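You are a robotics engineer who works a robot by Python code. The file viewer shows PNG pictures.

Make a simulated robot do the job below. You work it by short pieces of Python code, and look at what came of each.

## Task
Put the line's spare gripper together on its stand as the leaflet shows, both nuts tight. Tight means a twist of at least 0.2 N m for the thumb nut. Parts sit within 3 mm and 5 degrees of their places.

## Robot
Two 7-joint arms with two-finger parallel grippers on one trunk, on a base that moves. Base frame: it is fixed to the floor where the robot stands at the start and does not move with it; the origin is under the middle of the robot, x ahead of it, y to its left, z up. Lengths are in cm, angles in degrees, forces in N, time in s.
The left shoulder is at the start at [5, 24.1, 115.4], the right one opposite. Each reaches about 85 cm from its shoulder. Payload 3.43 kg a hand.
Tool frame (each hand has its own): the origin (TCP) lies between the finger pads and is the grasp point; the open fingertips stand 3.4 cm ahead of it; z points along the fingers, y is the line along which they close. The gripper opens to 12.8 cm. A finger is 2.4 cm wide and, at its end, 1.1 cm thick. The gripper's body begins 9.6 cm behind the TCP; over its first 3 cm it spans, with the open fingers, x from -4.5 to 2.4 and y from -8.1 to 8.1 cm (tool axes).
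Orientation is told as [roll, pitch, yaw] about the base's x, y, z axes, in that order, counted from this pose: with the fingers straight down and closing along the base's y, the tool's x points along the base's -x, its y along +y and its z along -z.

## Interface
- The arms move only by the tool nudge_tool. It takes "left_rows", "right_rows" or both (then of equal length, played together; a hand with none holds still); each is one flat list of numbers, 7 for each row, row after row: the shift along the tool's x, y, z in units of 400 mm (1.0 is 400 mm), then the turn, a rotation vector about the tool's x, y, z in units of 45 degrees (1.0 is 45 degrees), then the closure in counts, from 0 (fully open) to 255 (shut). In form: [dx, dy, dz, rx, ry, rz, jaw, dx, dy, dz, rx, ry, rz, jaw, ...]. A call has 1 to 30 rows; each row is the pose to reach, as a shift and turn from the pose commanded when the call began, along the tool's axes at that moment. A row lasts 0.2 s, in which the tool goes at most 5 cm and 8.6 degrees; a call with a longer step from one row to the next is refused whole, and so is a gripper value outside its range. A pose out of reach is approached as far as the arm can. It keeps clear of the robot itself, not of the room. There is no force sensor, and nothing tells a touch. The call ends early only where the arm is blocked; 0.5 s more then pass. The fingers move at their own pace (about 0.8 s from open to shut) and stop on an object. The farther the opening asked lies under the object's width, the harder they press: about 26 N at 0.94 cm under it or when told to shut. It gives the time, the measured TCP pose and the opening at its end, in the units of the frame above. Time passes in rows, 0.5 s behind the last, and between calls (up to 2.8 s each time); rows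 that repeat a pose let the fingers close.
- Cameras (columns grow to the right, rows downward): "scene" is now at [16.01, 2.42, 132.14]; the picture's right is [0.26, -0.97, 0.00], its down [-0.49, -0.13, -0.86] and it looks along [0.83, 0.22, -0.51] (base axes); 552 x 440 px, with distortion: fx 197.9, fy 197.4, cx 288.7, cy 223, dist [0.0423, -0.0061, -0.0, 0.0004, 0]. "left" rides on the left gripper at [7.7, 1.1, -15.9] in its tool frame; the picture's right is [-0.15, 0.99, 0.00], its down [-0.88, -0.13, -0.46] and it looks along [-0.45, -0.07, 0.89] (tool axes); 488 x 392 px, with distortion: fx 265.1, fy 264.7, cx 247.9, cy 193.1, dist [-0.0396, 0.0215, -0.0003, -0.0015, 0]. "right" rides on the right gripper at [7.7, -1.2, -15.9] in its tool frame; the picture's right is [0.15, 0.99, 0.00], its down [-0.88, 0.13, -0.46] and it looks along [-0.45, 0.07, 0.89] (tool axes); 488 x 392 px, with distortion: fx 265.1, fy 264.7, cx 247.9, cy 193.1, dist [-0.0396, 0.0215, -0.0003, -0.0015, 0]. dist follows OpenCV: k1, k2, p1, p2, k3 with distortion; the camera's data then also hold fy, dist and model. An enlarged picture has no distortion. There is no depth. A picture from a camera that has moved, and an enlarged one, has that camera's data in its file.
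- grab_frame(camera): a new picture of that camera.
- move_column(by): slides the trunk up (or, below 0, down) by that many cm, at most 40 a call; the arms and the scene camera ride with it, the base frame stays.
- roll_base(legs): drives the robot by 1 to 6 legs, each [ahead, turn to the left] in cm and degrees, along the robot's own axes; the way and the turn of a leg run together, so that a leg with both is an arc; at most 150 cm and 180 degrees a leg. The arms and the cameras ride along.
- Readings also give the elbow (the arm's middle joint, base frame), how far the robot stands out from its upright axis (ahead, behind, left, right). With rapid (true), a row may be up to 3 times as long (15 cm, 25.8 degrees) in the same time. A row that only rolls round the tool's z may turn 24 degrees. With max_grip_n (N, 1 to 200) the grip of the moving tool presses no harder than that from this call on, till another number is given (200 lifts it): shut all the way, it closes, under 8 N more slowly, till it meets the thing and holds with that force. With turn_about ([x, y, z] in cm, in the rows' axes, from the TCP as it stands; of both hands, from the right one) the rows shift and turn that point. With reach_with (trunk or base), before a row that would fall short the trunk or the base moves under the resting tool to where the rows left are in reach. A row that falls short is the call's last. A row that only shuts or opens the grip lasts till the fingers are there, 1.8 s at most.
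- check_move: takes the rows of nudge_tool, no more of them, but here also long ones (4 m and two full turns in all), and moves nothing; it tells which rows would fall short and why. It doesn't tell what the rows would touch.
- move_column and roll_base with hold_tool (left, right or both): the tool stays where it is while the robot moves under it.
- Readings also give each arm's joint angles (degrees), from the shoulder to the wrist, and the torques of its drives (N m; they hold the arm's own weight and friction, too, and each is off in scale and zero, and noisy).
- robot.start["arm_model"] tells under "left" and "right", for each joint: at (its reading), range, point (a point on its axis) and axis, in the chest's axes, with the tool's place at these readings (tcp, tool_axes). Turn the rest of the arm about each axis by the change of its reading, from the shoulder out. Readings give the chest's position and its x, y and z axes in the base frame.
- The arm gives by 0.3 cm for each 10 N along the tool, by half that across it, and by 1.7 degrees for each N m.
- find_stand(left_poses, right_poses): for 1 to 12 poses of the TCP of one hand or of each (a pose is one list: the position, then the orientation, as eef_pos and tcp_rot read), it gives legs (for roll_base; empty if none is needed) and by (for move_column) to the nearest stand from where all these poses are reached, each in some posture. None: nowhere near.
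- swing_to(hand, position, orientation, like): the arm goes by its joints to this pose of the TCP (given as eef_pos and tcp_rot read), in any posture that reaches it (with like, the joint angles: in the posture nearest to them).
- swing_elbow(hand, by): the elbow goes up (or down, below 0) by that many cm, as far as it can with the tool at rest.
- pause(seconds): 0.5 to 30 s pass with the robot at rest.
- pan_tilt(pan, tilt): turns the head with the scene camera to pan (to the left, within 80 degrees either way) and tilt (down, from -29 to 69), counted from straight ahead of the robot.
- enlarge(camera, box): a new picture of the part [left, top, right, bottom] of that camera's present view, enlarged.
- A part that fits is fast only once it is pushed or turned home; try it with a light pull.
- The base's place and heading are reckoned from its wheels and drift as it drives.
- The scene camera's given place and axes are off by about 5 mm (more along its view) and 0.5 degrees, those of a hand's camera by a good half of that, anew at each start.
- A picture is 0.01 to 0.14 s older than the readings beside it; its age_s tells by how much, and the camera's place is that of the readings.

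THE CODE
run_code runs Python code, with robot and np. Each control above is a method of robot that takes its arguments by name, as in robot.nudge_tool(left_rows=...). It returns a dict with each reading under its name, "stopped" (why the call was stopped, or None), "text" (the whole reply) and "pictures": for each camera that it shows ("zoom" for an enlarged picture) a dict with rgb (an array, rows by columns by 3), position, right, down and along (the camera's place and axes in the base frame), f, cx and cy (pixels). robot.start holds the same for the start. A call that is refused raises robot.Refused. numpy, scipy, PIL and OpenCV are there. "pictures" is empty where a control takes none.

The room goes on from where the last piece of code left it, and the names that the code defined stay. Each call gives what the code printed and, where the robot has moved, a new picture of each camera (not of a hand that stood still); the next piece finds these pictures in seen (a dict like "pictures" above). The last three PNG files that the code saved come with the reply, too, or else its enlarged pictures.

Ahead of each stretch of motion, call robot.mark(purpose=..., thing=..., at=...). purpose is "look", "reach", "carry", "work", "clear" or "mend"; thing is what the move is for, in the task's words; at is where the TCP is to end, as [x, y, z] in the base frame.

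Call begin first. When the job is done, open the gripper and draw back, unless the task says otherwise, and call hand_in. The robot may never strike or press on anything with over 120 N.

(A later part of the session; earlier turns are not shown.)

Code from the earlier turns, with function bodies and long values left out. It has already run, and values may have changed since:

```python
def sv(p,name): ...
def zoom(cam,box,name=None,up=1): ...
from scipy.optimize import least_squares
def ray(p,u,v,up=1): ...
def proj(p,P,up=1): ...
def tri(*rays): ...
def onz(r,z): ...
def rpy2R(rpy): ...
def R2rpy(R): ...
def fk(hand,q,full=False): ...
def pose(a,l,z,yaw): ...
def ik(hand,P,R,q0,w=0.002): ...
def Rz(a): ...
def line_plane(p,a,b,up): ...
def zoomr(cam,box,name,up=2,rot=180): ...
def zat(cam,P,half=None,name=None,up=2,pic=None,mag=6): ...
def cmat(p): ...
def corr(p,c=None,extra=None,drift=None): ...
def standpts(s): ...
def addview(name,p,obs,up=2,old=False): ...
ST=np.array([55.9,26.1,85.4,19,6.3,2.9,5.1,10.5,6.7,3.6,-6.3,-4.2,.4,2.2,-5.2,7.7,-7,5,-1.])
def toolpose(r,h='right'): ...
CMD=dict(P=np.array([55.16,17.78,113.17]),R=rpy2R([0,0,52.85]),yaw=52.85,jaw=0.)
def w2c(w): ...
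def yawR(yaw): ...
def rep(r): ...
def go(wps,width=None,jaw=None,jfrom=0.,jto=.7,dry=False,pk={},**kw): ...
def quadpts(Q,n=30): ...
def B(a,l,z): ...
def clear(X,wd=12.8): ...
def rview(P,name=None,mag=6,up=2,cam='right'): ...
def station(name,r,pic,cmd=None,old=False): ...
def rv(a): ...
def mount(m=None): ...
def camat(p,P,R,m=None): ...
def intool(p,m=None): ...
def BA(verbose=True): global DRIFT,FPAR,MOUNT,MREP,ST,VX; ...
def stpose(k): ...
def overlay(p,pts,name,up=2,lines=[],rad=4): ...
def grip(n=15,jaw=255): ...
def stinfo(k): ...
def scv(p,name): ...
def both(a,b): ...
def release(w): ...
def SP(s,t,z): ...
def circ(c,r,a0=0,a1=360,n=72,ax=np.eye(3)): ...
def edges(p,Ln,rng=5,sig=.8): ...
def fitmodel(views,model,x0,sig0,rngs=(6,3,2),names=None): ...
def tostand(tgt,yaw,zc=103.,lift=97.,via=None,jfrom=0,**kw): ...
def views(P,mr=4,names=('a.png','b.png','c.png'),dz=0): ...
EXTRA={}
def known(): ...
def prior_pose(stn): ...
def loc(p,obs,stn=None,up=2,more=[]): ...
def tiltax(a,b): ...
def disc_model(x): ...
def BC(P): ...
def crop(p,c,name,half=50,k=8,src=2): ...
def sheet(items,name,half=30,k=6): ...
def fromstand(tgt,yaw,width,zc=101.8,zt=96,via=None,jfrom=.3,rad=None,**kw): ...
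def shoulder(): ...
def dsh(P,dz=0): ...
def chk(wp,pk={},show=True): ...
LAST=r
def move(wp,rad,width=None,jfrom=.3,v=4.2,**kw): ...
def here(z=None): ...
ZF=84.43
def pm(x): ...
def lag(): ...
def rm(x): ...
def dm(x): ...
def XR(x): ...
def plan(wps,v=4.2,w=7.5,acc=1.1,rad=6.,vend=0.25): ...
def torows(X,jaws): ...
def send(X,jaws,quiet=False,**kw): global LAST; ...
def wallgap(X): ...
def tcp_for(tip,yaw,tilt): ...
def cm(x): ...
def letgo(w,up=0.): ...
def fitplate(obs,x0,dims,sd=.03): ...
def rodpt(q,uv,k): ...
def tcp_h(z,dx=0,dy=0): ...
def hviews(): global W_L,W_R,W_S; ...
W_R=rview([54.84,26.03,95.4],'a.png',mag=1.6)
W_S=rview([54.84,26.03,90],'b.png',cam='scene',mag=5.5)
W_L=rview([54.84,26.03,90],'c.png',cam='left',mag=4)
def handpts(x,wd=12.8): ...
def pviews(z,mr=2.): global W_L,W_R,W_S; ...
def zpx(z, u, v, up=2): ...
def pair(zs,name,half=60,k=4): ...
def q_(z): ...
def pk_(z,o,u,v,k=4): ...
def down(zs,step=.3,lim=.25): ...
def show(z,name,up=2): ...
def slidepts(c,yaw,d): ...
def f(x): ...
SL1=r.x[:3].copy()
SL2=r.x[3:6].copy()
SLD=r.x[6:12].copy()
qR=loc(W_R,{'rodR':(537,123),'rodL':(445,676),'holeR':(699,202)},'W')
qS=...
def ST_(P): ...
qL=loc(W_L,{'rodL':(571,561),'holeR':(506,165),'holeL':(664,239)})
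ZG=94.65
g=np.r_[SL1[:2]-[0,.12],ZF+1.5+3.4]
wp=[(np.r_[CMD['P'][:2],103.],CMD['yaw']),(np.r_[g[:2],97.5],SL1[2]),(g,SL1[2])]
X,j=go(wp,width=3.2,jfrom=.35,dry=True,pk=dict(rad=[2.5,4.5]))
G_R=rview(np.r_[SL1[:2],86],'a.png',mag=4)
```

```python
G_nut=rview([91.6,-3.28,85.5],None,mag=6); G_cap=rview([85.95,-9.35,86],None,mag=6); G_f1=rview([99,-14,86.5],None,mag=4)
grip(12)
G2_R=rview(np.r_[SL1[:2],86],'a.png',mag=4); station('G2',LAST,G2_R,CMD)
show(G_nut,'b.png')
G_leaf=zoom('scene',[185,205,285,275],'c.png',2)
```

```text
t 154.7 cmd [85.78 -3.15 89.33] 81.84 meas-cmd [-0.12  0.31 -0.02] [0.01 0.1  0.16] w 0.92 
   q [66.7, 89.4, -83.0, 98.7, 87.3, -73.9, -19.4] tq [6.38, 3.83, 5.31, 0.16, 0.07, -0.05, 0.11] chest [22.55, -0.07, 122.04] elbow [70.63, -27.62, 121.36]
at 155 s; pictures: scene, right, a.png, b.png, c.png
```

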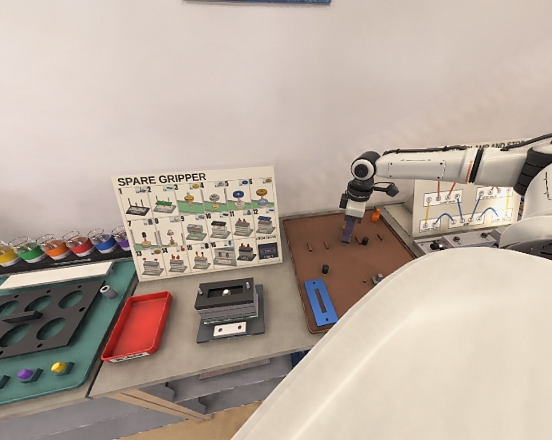

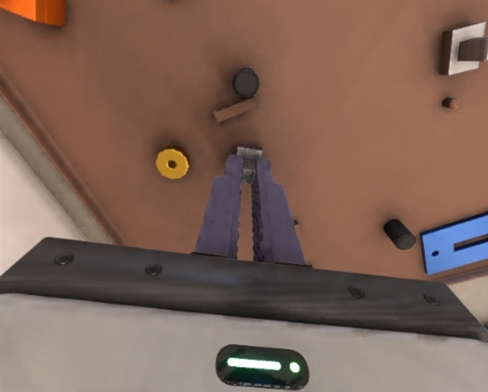

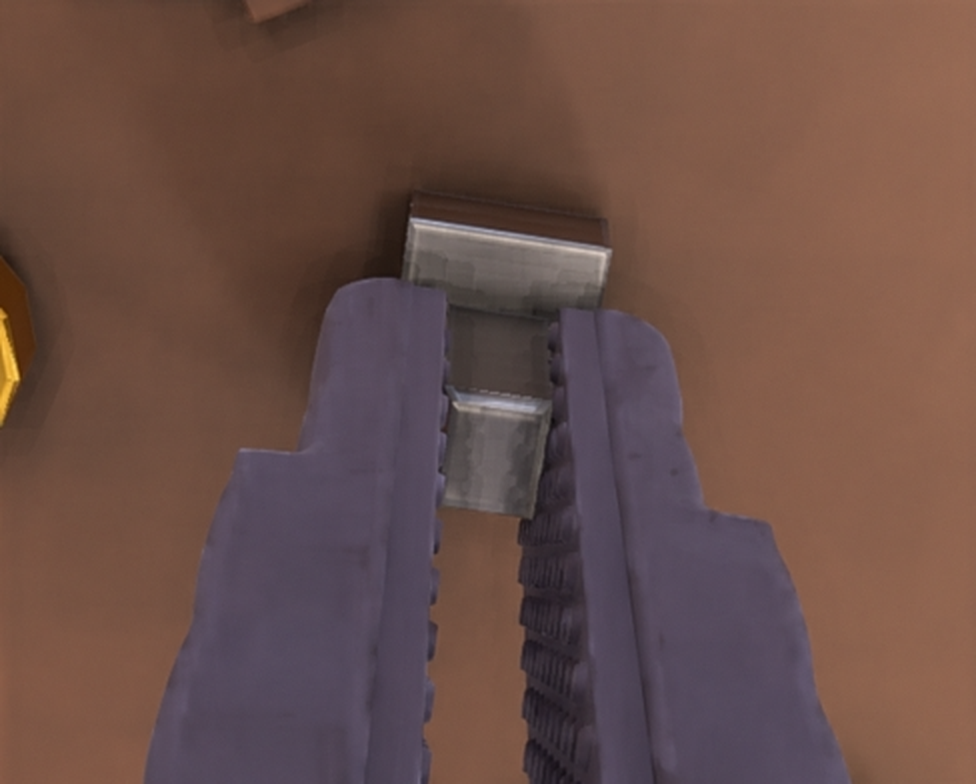

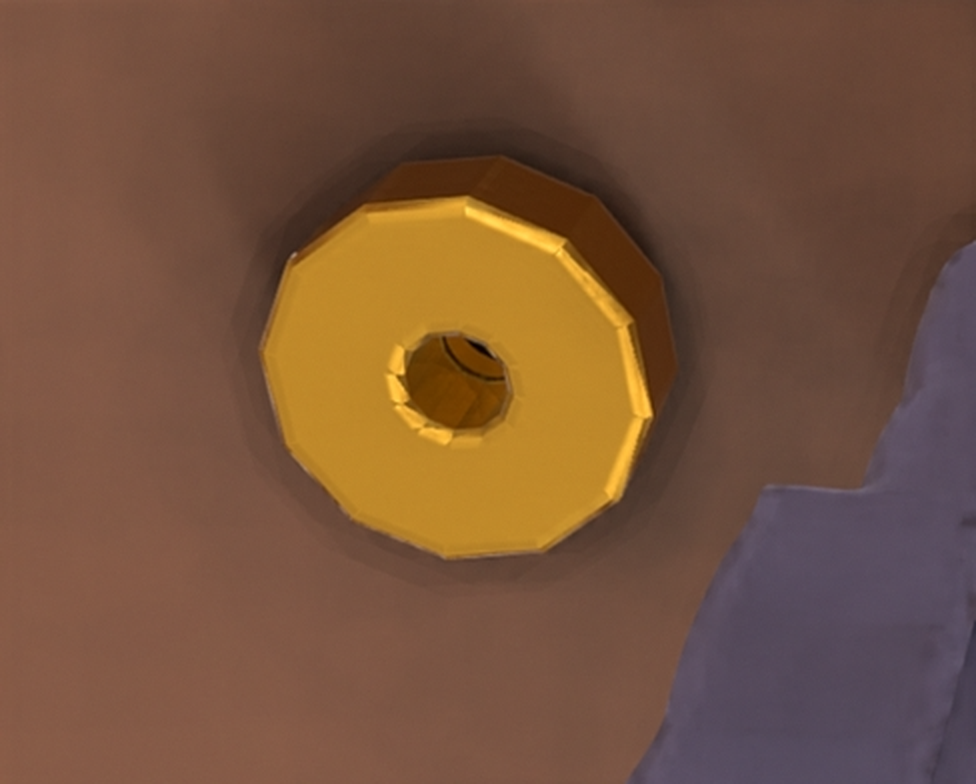

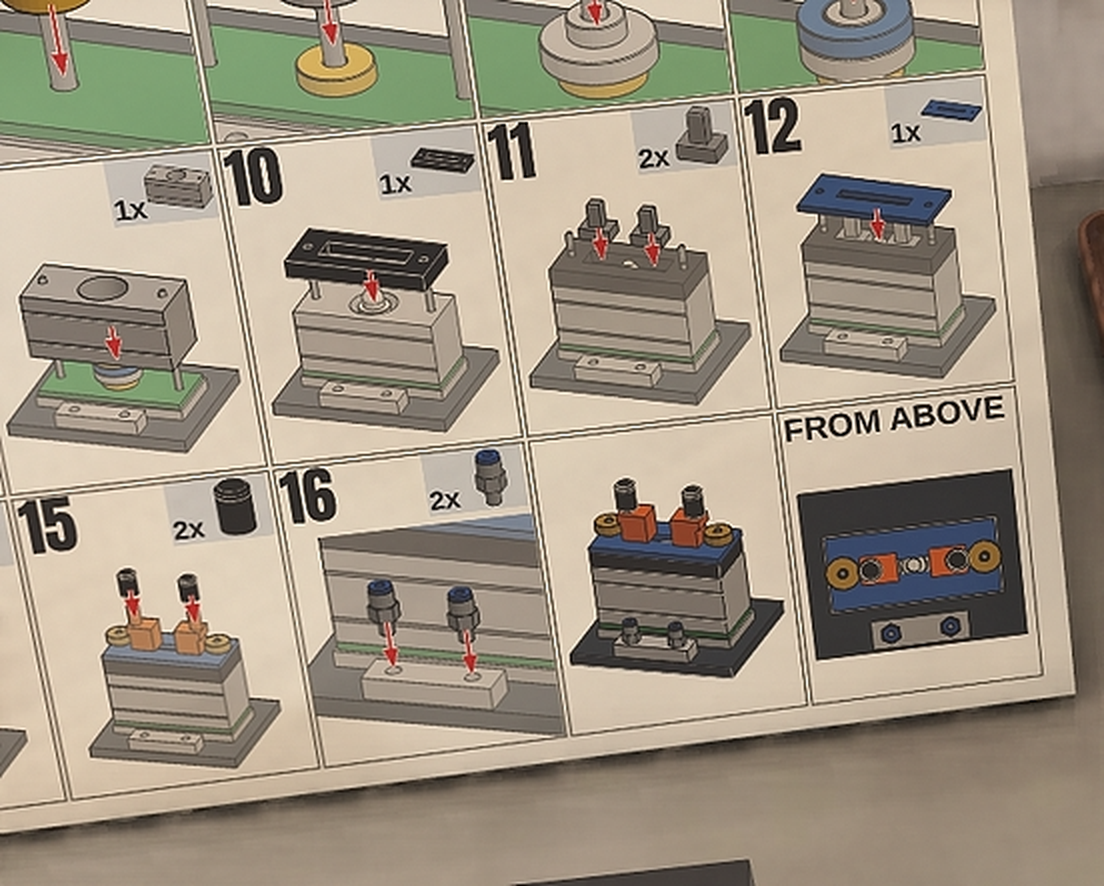

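```python
def inhand_slide(z,ob,z0=4.9):
    q=camat(z,np.zeros(3),np.eye(3))
    def pts(x):
        K=slidepts(np.zeros(3),0,SLD); F=np.diag([-1,1,-1.])   # slide +L -> tool -x ; slide up -> tool -z
        A=rv(x[3:])@F; return {k:x[:3]+A@v for k,v in K.items()}
    def f(x):
        K=pts(x); return np.r_[((proj(q,np.array([K[k] for k in ob]),2)-np.array(list(ob.values())))/2).ravel(),(x[2]-z0)/.08,x[3]/.4,x[4]/.6,x[5]/.5]
    r=least_squares(f,[0,0,z0,0,0,0],loss='soft_l1'); print('in hand',r.x,'res',np.round(r.fun[:-4],1)); return r.x
P0,R0_=prior_pose('G2'); print(P0,P0[2]-ZF)
IH=inhand_slide(G2_R,{'t3':(410,216),'t4':(613,247),'b3':(414,190),'b4':(607,219),'q3':(446,387),'q4':(552,399),'q1':(533,518)},z0=P0[2]-ZF)
yw=108.14+.15
def cmdfor(target,ih,yaw,off=np.array([0.02,.26,.07])): return np.array(target)-yawR(yaw)@ih[:3]-off
h=cmdfor(SP(2.37,-.025,ZG+.6),IH,yw); print(h)
robot.mark(purpose='carry',thing='slide',at=list(h-[0,0,1.83]))
wp=[(np.r_[CMD['P'][:2],96.],CMD['yaw']),(np.r_[.5*(h[:2]+CMD['P'][:2]),102.5],.5*(yw+CMD['yaw'])),(np.r_[h[:2],104.6],yw),(h,yw)]
X,j=go(wp,dry=True,pk=dict(rad=[4,8,2.]));print(X.round(1))
```

```text
[85.67 -2.84 89.37] 4.943483502735376
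in hand [ 0.29  0.    4.91 -0.1  -0.   -0.06] res [ 0.5  1.4 -0.8  0.5  0.2 -0.3 -0.2 -0.7  0.1 -0.9  0.5  0.6 -0.3 -0.3]
[ 54.13  28.54 100.09]
[[ 85.8  -3.2  90.1  81.8   0. ]
 [ 85.8  -3.2  91.9  81.8   0. ]
 [ 85.4  -2.8  94.6  82.2   0. ]
 [ 83.4  -0.7  97.   83.9   0. ]
 [ 80.6   2.   98.1  86.2   0. ]
 [ 77.8   4.8  99.3  88.5   0. ]
 [ 75.1   7.6 100.4  90.8   0. ]
 [ 72.3  10.4 101.4  93.1   0. ]
 [ 69.5  13.2 102.3  95.5   0. ]
 [ 66.6  16.  102.9  97.9   0. ]
 [ 63.7  18.9 103.3 100.3   0. ]
 [ 60.9  21.8 103.7 102.7   0. ]
 [ 58.   24.7 104.1 105.    0. ]
 [ 55.3  27.4 104.4 107.3   0. ]
 [ 54.1  28.5 102.6 108.3   0. ]
 [ 54.1  28.5 100.8 108.3   0. ]
 [ 54.1  28.5 100.1 108.3   0. ]]
at 155 s; pictures: none, as the robot has not moved
```

```python
move(wp,[4,8,2.])
pviews(95,mr=2.5)
```

```text
rows 17 leaflet 10.1 dmin 34.6 dmax 42.6 every row is in reach
t 158.6 cmd [ 54.13  28.54 100.09] 108.29 meas-cmd [-0.12  0.27  0.04] [ 0.16 -0.16  0.01] w 0.92 
   q [85.0, 27.0, -81.6, 104.6, 87.1, -97.0, 21.8] tq [12.92, 0.44, 5.65, 0.51, -0.06, 0.04, 0.13] chest [22.57, 0.09, 122.2] elbow [71.4, 4.53, 119.9]
at 159 s; pictures: scene, right, a.png, b.png, c.png
```

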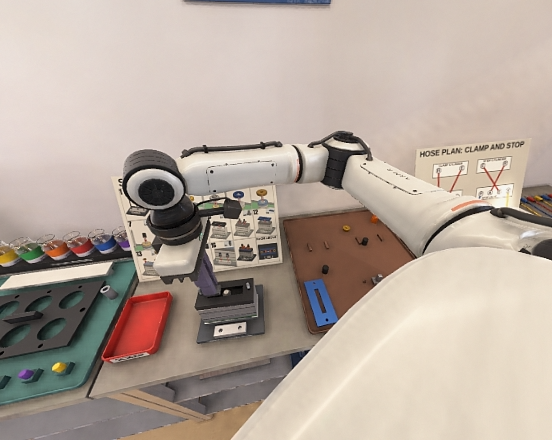

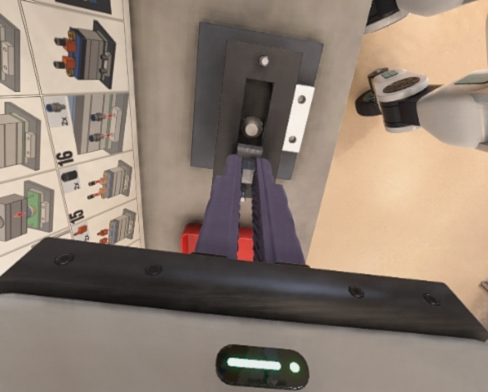

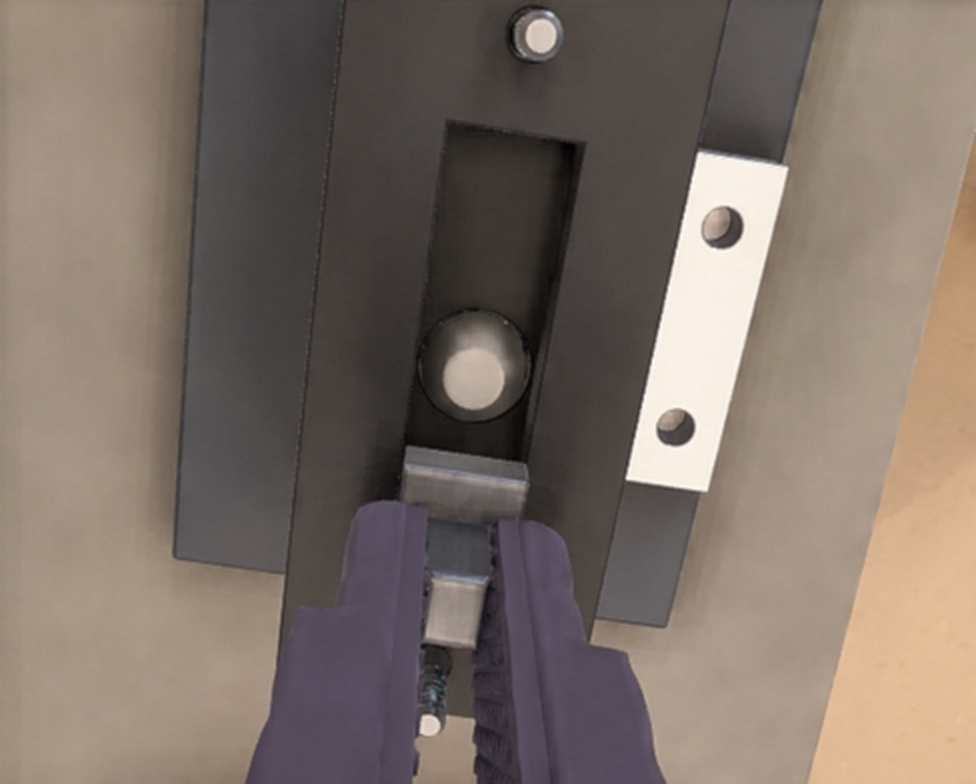

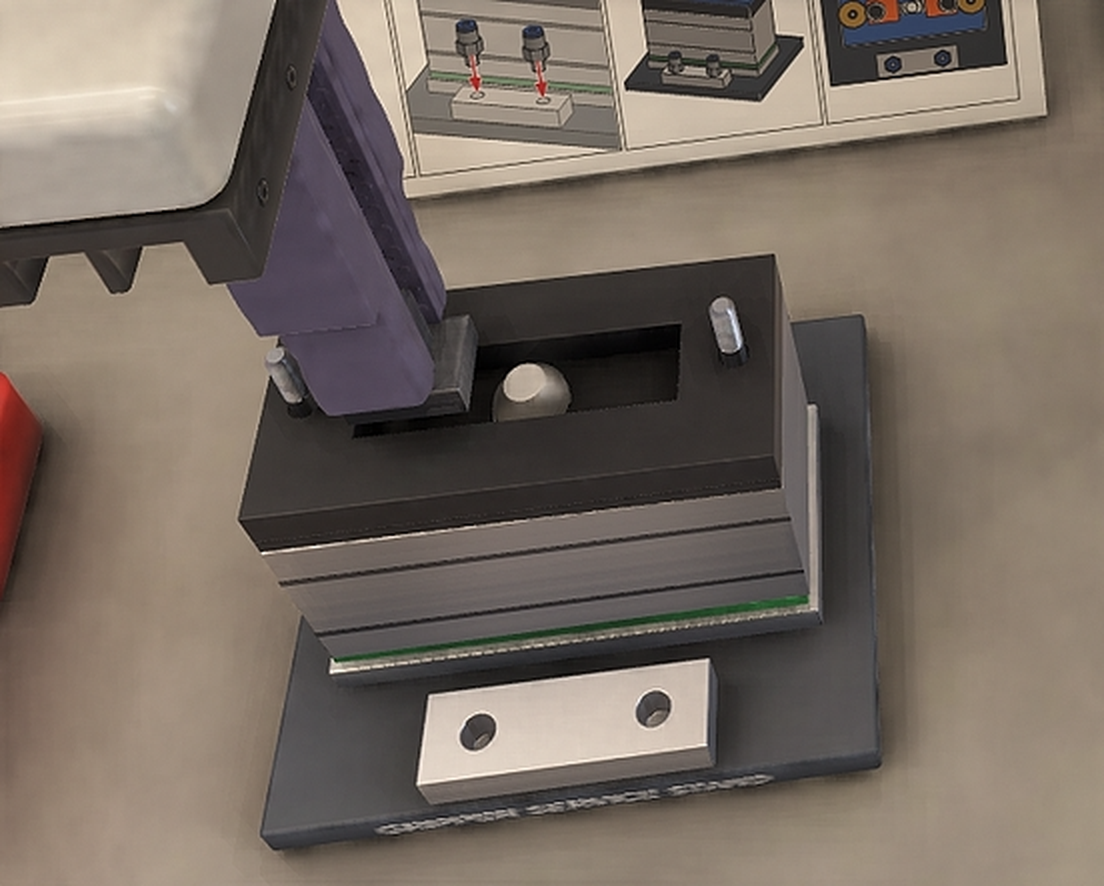

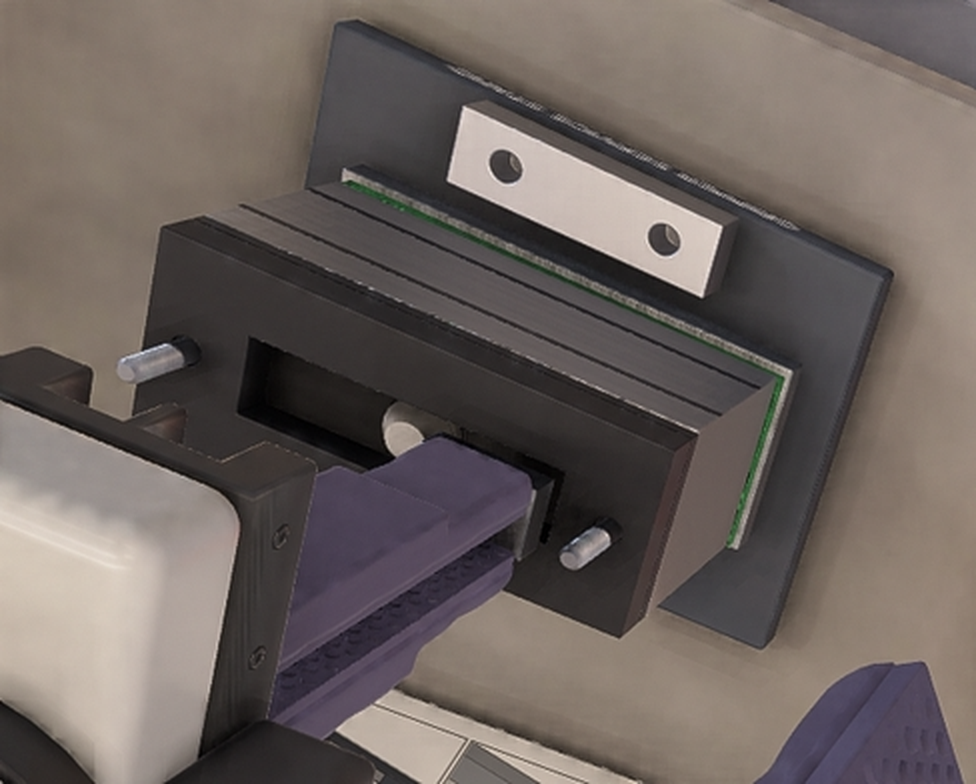

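```python
qR=loc(W_R,{'rodR':(540,35),'rodL':(429,725),'holeR':(722,227),'holeL':(675,427),'pBR':(447,121),'pFR':(585,143),'blkFR':(788,167),'blkFL':(708,491),'stBL':(173,556)},'W')
qS=loc(W_S,{'rodR':(722,304),'rodL':(276,355),'holeL':(478,732),'holeR':(653,709),'gFL':(238,517),'gFR':(775,455),'gBR':(774,255),'pBR':(682,324),'pFR':(679,400),'pFL':(353,438)})
qL=loc(W_L,{'rodL':(571,561),'rodR':(126,373),'holeR':(506,165),'holeL':(664,239),'gFR':(160,225),'gBL':(621,637),'pFR':(248,336),'pBR':(237,413)})
def fitslide(obs,x0):
    def pts(x):
        K=slidepts(np.zeros(3),0,SLD); A=rv([x[3],x[4],0])@Rz(x[5]); return {k:x[:3]+A@v for k,v in K.items()}
    def f(x):
        K=pts(x); return np.concatenate([((proj(q,np.array([K[k] for k in o]),2)-np.array(list(o.values())))/1.).ravel() for q,o in obs]+[(x[3:5])/.5,[(x[5]-x0[5])/.3,(x[2]-x0[2])/.08]])
    r=least_squares(f,x0,loss='soft_l1',f_scale=2); print('slide',ST_(r.x[:3]),r.x[3:],'res',np.round(r.fun[:-4],1)); return r.x
P,R=stpose('W'); c=P+R@IH[:3]; print('by in-hand pose',ST_(c),'yaw',np.degrees(np.arctan2(-R[1,0],-R[0,0])))
x=fitslide([(qR,{'t3':(404,462),'t4':(529,481),'b3':(406,446),'b4':(526,463),'q3':(429,571),'q4':(488,579),'q1':(476,648)}),(qS,{'t3':(469,314),'t4':(462,389),'b4':(469,411)}),(qL,{'t1':(537,488),'b1':(553,477),'t2':(524,561),'b2':(542,545)})],np.r_[c,0,0,108.2])
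```

```text
right loc [ 0.    0.04 -0.01  0.05  0.07  0.01] res [-0.2  0.3 -1.2 -0.1  0.   0.   0.   0.   0.2 -0.7  0.7 -0.1 -0.1 -0.2 -1.   0.  26.6  3.5]
W true [ 54.12  28.85 100.06] true-cmd [-0.02  0.31 -0.03] [ 0.2  -0.04 -0.02]
scene loc [-0.05  0.02  0.    0.1  -0.03 -0.07] res [-0.4  0.6 -0.4 -0.1 -0.2 -0.3  0.1 -0.2  0.1  0.7 -0.2 -0.2  1.  -0.5  0.  -0.7 -0.4  0.4  1.   0.1]
left loc [-0.06 -0.13  0.11 -0.04  0.    0.08] res [-0.  -0.8  0.5 -0.   0.   0.7  0.3  0.1 -0.4  0.5 -0.6 -0.   0.8 -0.7 -0.6  0.1]
by in-hand pose [ 2.44 -0.04 95.15] yaw 108.26560432108572
slide [ 2.42 -0.04 95.14] [ -1.05   0.38 108.7 ] res [-0.4  1.7 -1.1  0.6  0.6 -1.4 -0.1 -1.2 -5.5 -2.2  1.7 -1.   1.6  1.9 -0.5  1.1 -3.7  0.3 -0.2 -0.3  1.   1.1  2.5 -0.1 -2.7 -1.9 -3.3  0.9]
at 159 s; pictures: none, as the robot has not moved
```

```python
def dST(ds,dt): return Rz(ST[3])@np.array([dt,ds,0.])
def shift(ds,dt,dz=0,dyaw=0):
    return send([np.r_[CMD['P']+dST(ds,dt)+[0,0,dz],CMD['yaw']+dyaw,CMD['tilt']]],[CMD['jaw']],quiet=True)
P=CMD['P']+dST(-.08,.015); y=CMD['yaw']
send([np.r_[P[:2],z,y] for z in (99.9,99.7,99.5,99.3,99.1)],[255]*5); print('lag',lag())
if lag()<.2: down([98.35],step=.25)
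pviews(95,mr=2.5)
```

```text
t 159.9 cmd [54.17 28.47 99.1 ] 108.29 meas-cmd [ 0.01  0.11 -0.03] [ 0.13 -0.06  0.01] w 0.92 
   q [83.9, 27.2, -82.2, 104.8, 85.9, -96.1, 21.5] tq [13.14, 0.52, 5.4, 0.75, -0.02, -0.01, 0.1] chest [22.57, 0.09, 122.2] elbow [71.81, 4.48, 119.52]
lag -0.030000000000001137
z 98.35 lag 0.23 xy [0.01 0.27] [11.47, 0.24, 4.54, 0.06]
at 161 s; pictures: scene, right, a.png, b.png, c.png
```

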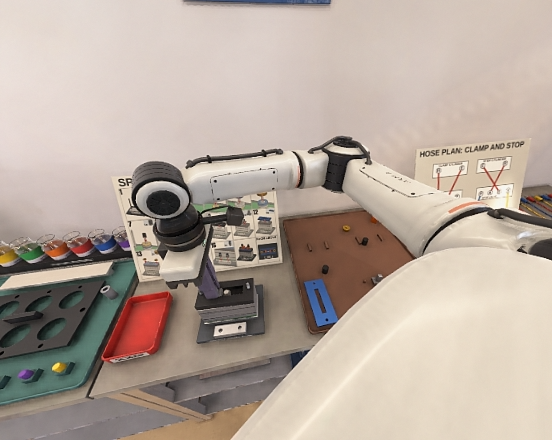

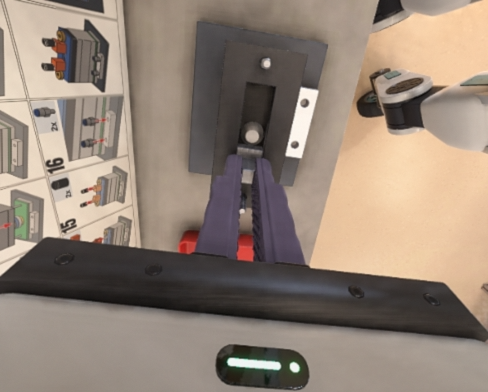

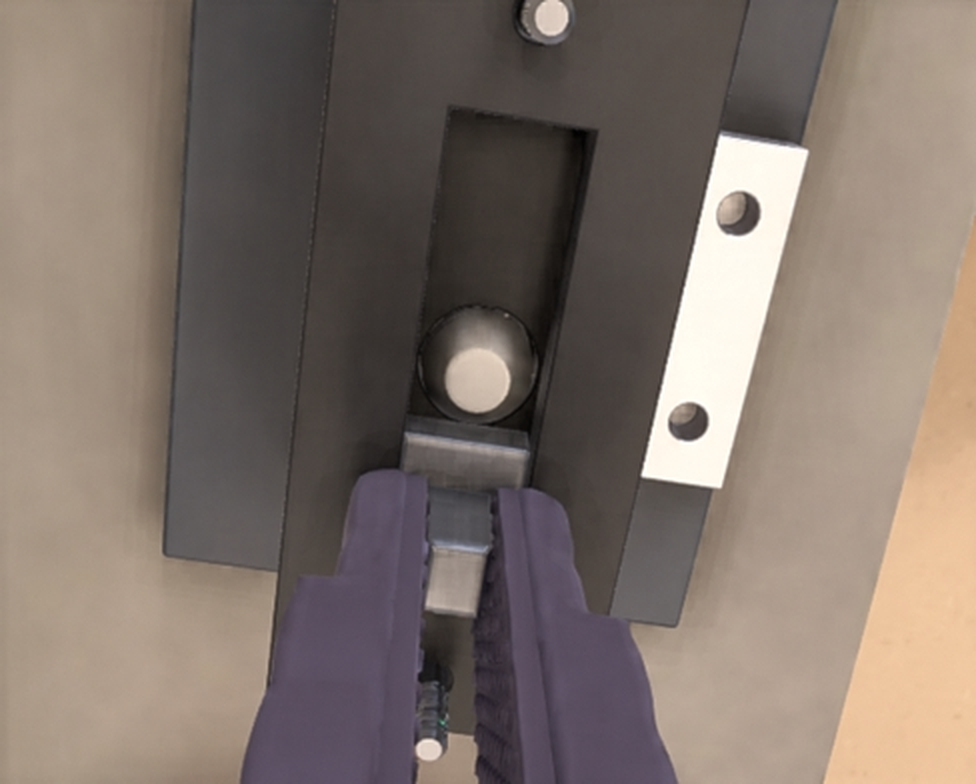

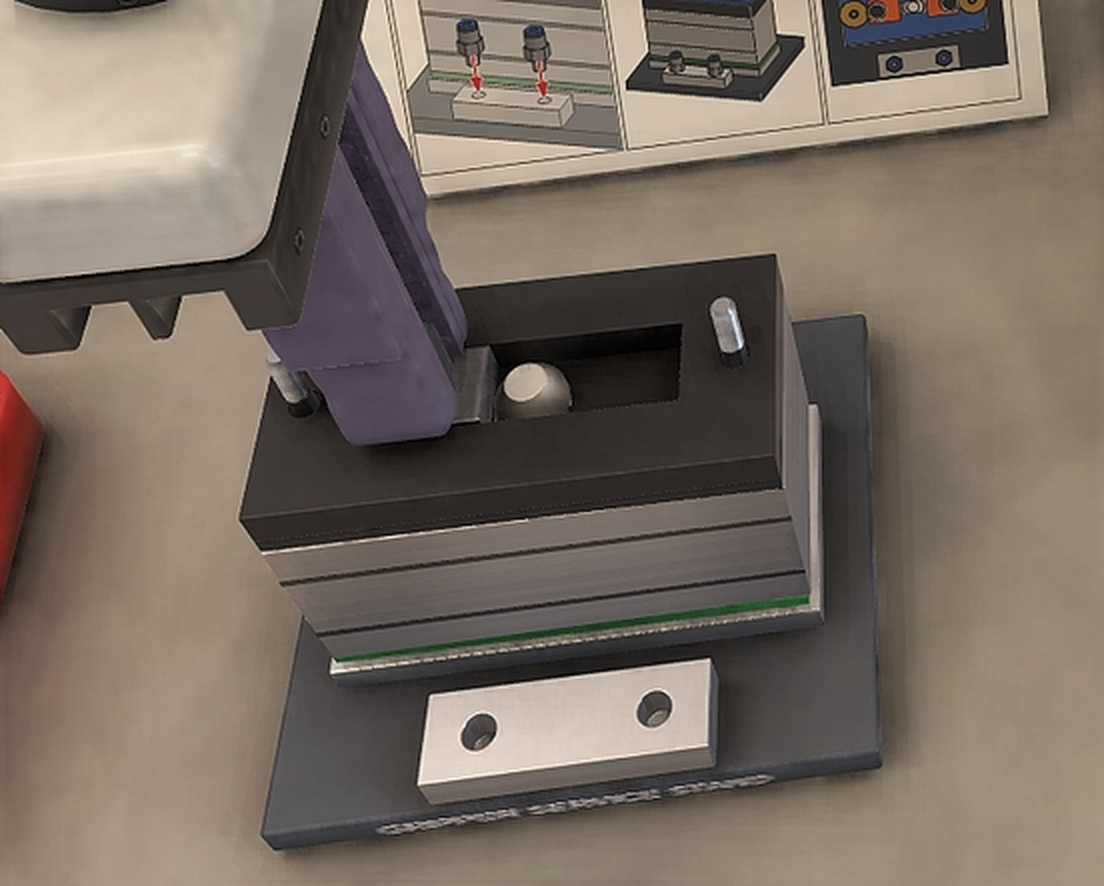

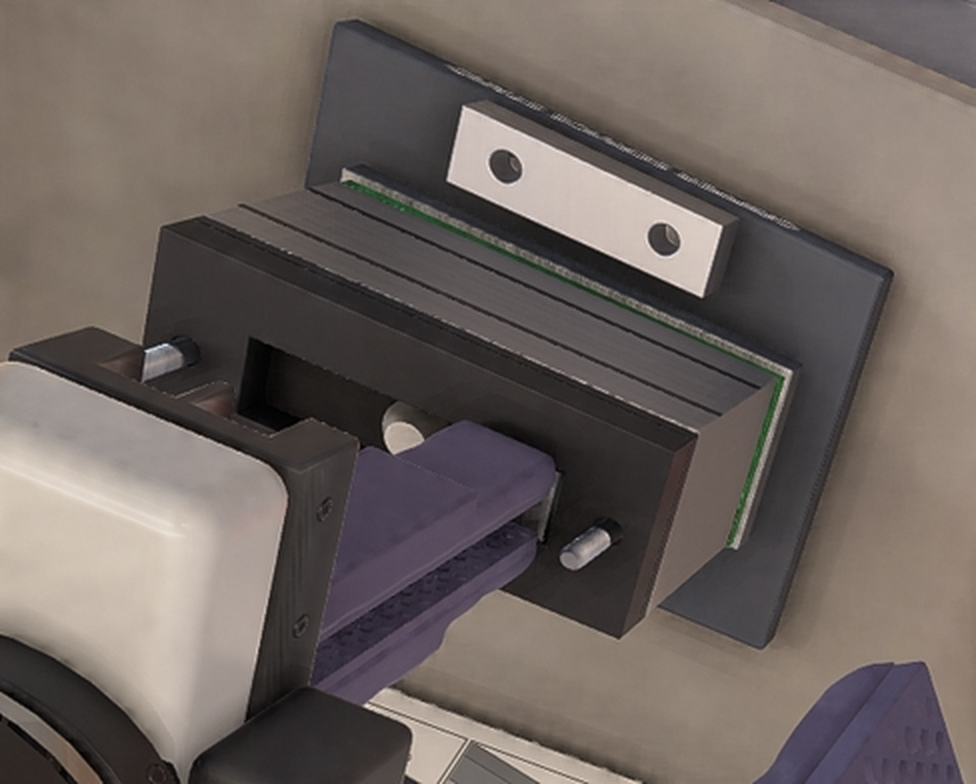

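```python
robot.mark(purpose='clear',thing='slide',at=[54.17,28.47,102.5])
letgo(3.0,up=0.12)
g=np.r_[SL2[:2]-[-.08,.25],ZF+1.5+3.4]
robot.mark(purpose='reach',thing='slide',at=list(g))
wp=[(np.r_[CMD['P'][:2],103.5],CMD['yaw']),(np.r_[g[:2]+[0,1],97.5],SL2[2]),(g,SL2[2])]
X,j=go(wp,dry=True,pk=dict(rad=[2.2,4.5])); print(X.round(1)[[0,1,2,3,4,-5,-4,-3,-2,-1]])
move(wp,[2.2,4.5])
G3_R=rview(np.r_[SL2[:2],86],'a.png',mag=4); station('G3',LAST,G3_R,CMD)
G3_S=rview(SP(0,0,94.5),'b.png',cam='scene',mag=7); G3_L=rview(SP(0,0,94.5),'c.png',cam='left',mag=5)
```

```text
[[ 54.2  28.5  99.2 108.3   0. ]
 [ 54.2  28.5 101.  108.3   0. ]
 [ 54.6  27.4 103.2 108.2   0. ]
 [ 56.1  24.  102.8 107.8   0. ]
 [ 57.7  20.3 102.3 107.4   0. ]
 [ 70.4  -8.9  97.4 104.4   0. ]
 [ 71.2 -11.1  94.5 104.2   0. ]
 [ 71.2 -11.5  91.8 104.2   0. ]
 [ 71.2 -11.7  90.1 104.2   0. ]
 [ 71.2 -11.8  89.3 104.2   0. ]]
rows 17 leaflet 15.2 dmin 24.3 dmax 40.3 every row is in reach
t 165.7 cmd [ 71.25 -11.83  89.33] 104.17 meas-cmd [-0.05  0.27  0.03] [-0.02  0.1  -0.07] w 3.03 
   q [71.7, 115.9, -98.8, 132.9, 78.2, -66.1, -32.5] tq [0.25, 2.27, 3.77, 0.88, -0.07, 0.03, 0.18] chest [22.34, 0.05, 121.93] elbow [60.88, -36.94, 125.53]
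at 166 s; pictures: scene, right, a.png, b.png, c.png
```

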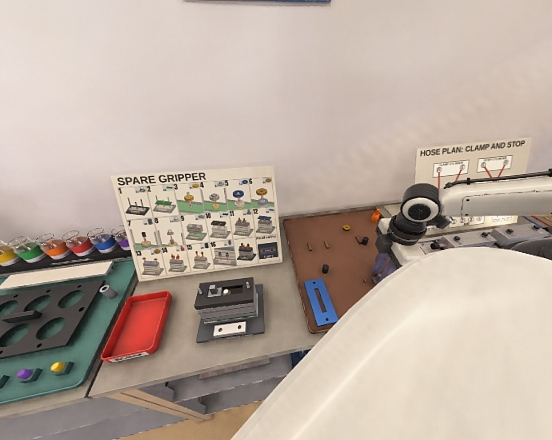

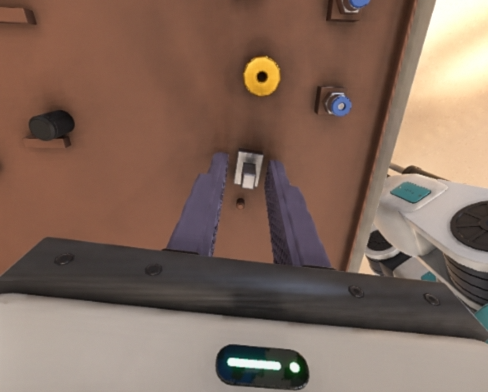

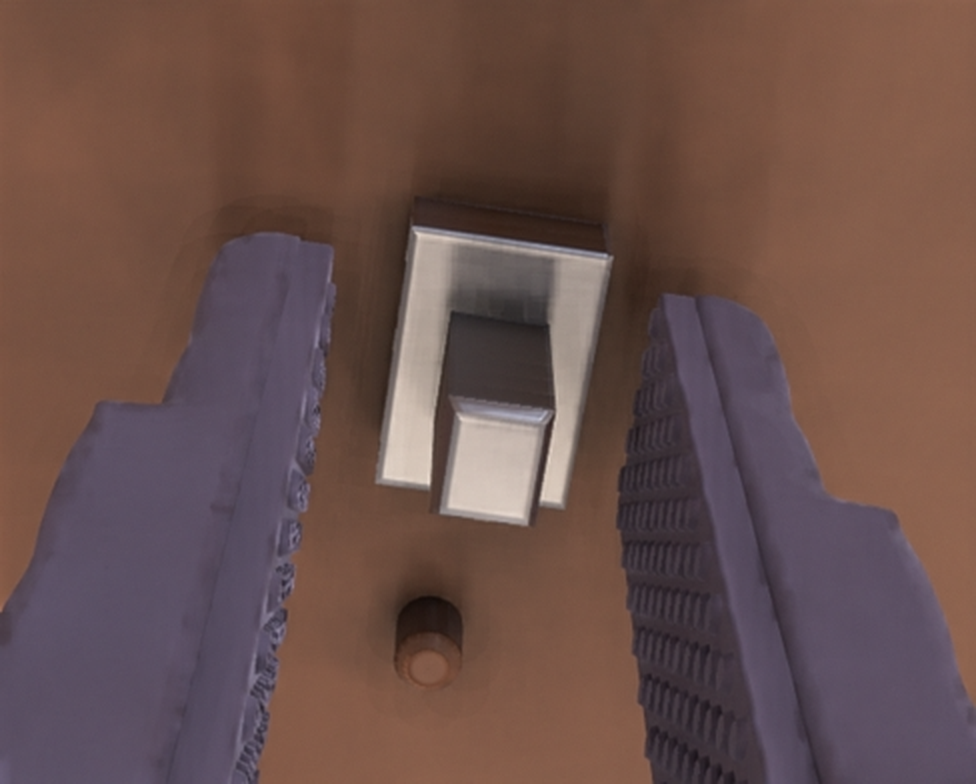

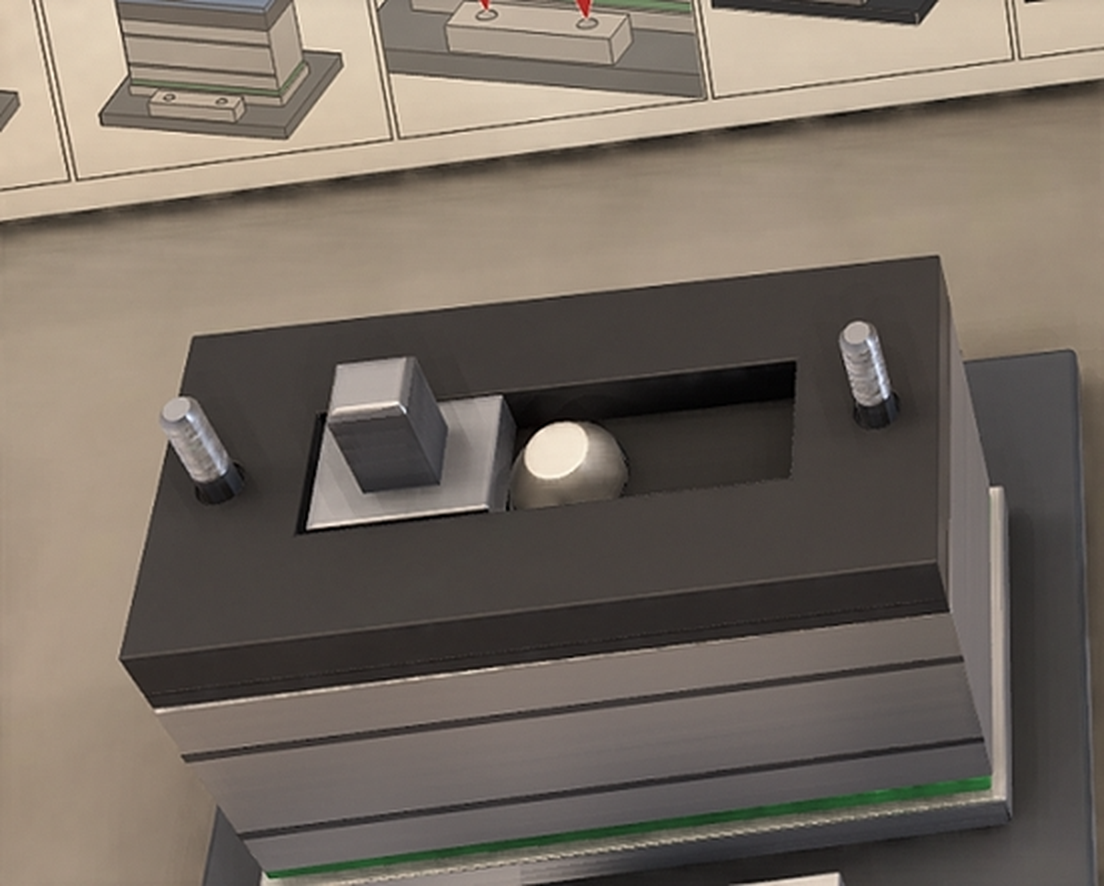

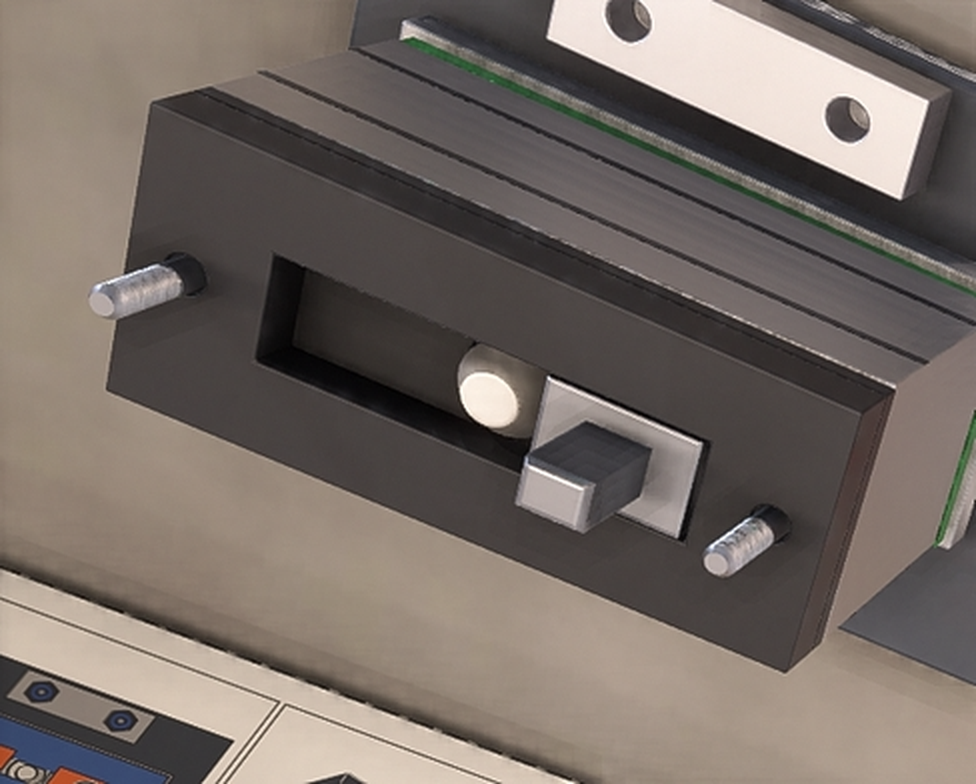

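```python
G3_nut=rview([72.86,-18.39,85.5],'b.png',mag=6); G3_fit=rview([67.52,-18.86,86.5],'c.png',mag=6); G3_fit2=rview(B(57.8,-45.7,86.5),None,mag=6); G3_cap=rview([85.95,-9.35,86],None,mag=6)
grip(12)
G4_R=rview(np.r_[SL2[:2],86],'a.png',mag=4); station('G4',LAST,G4_R,CMD)
```

```text
t 167.5 cmd [ 71.25 -11.83  89.33] 104.17 meas-cmd [-0.02  0.27  0.03] [-0.05  0.19 -0.07] w 0.98 
   q [71.7, 115.8, -98.7, 132.8, 78.4, -66.2, -32.6] tq [0.99, 1.99, 3.88, 0.65, -0.17, 0.06, 0.13] chest [22.33, 0.05, 121.93] elbow [60.69, -36.9, 125.14]
at 168 s; pictures: scene, right, b.png, c.png, a.png
```

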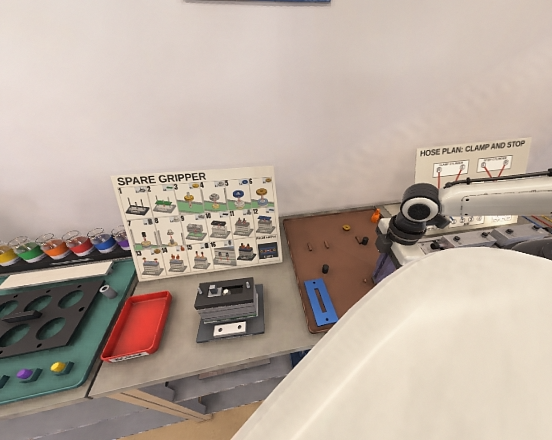

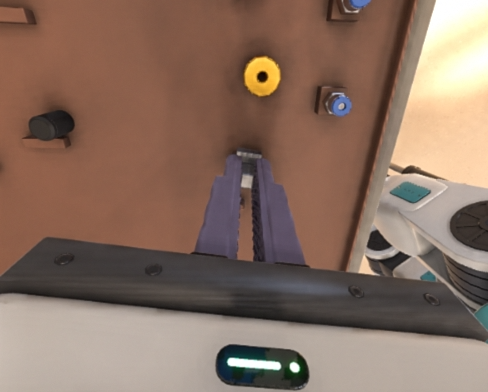

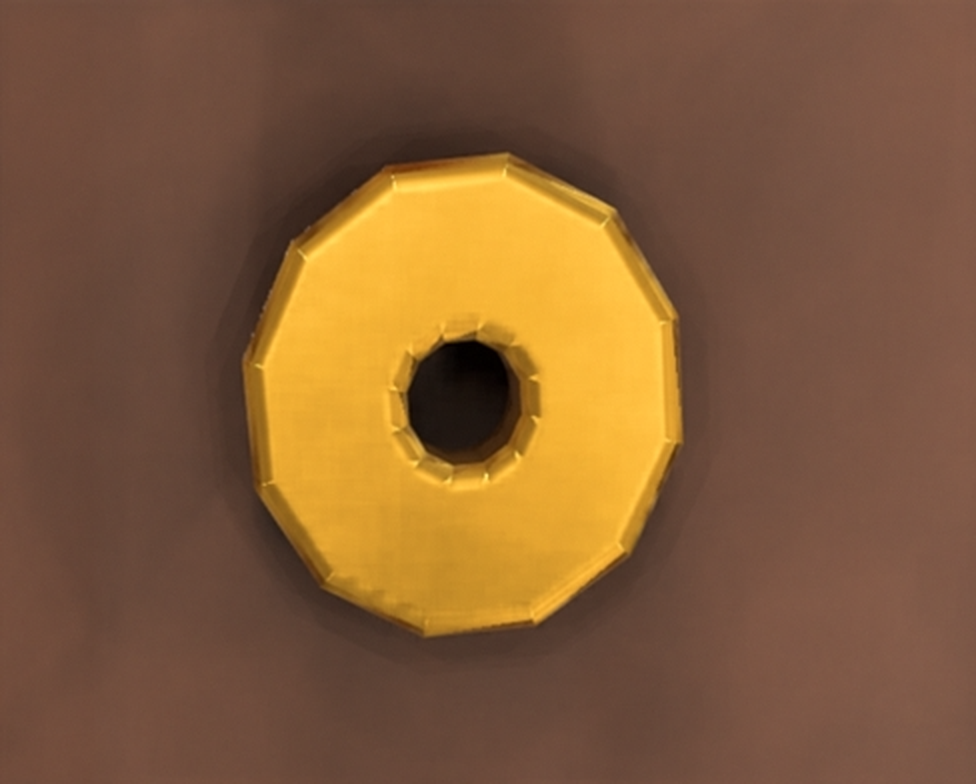

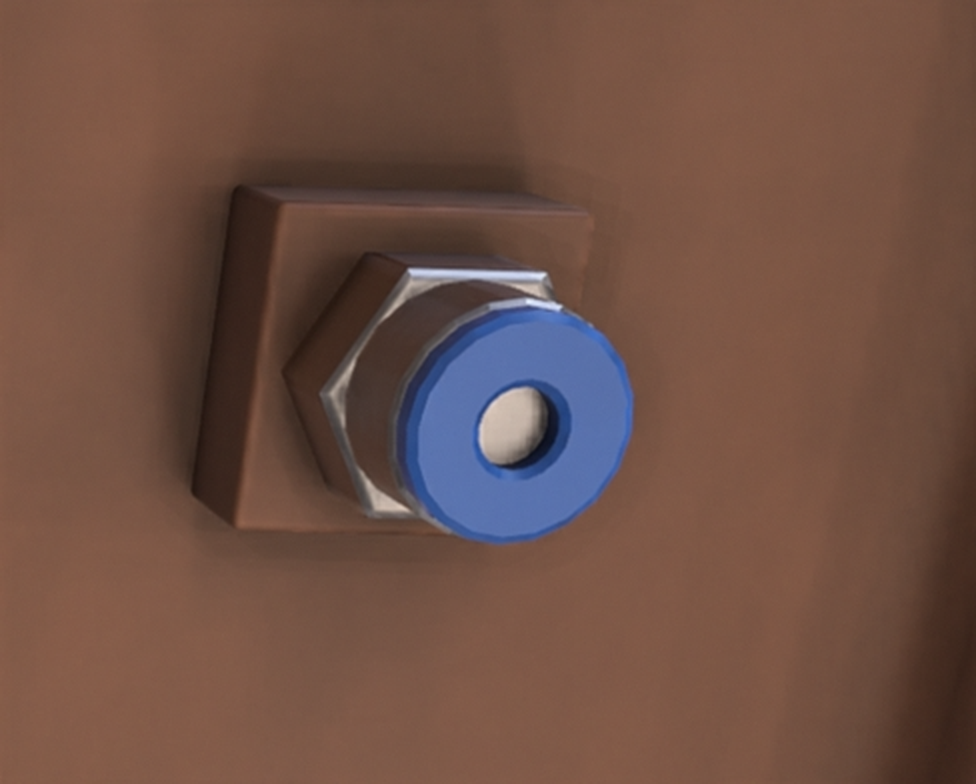

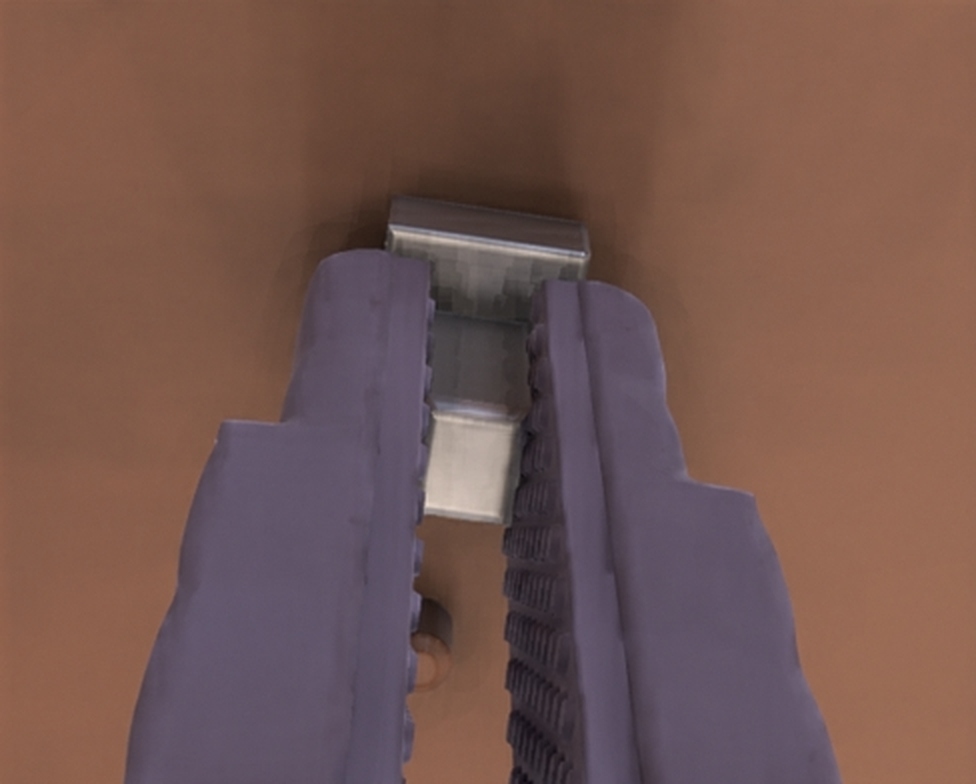

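```python
P0,R0_=prior_pose('G4'); print(P0,P0[2]-ZF)
IH=inhand_slide(G4_R,{'t3':(389,224),'t4':(590,254),'b3':(393,196),'b4':(586,225),'q1':(510,525)},z0=P0[2]-ZF)
yw=108.2
h=cmdfor(SP(-2.45,-.025,ZG+.6),IH,yw,off=np.array([0.0,.29,.03])); print(h)
robot.mark(purpose='carry',thing='slide',at=list(h-[0,0,1.7]))
wp=[(np.r_[CMD['P'][:2]+[0,.6],96.],CMD['yaw']),(np.r_[.5*(h[:2]+CMD['P'][:2])+[2,0],102.5],.5*(yw+CMD['yaw'])),(np.r_[h[:2],104.8],yw),(h,yw)]
X,j=go(wp,dry=True,pk=dict(rad=[4,8,1.6]));print(X.round(1)[-6:])
move(wp,[4,8,1.6])
pviews(95,mr=2.5)
```

```text
[ 71.24 -11.58  89.32] 4.889262263179589
in hand [-0.07  0.01  4.85 -0.09 -0.1   0.08] res [ 0.6  0.9 -0.4  0.5  0.3 -0.4 -0.7 -0.7  0.1 -0.3]
[ 55.77  23.6  100.07]
[[ 59.9  16.  103.8 107.3   0. ]
 [ 58.   19.5 104.3 107.7   0. ]
 [ 56.3  22.7 104.6 108.1   0. ]
 [ 55.8  23.6 102.5 108.2   0. ]
 [ 55.8  23.6 100.8 108.2   0. ]
 [ 55.8  23.6 100.1 108.2   0. ]]
rows 16 leaflet 15.9 dmin 25.0 dmax 36.2 every row is in reach
t 171.1 cmd [ 55.77  23.6  100.07] 108.20 meas-cmd [-0.13  0.2   0.09] [ 0.13 -0.06 -0.3 ] w 0.98 
   q [83.5, 36.1, -79.7, 115.0, 87.8, -98.0, 23.2] tq [11.97, 0.63, 5.25, 0.46, -0.07, 0.01, 0.15] chest [22.53, 0.04, 122.2] elbow [73.54, 0.01, 119.49]
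at 171 s; pictures: scene, right, a.png, b.png, c.png
```

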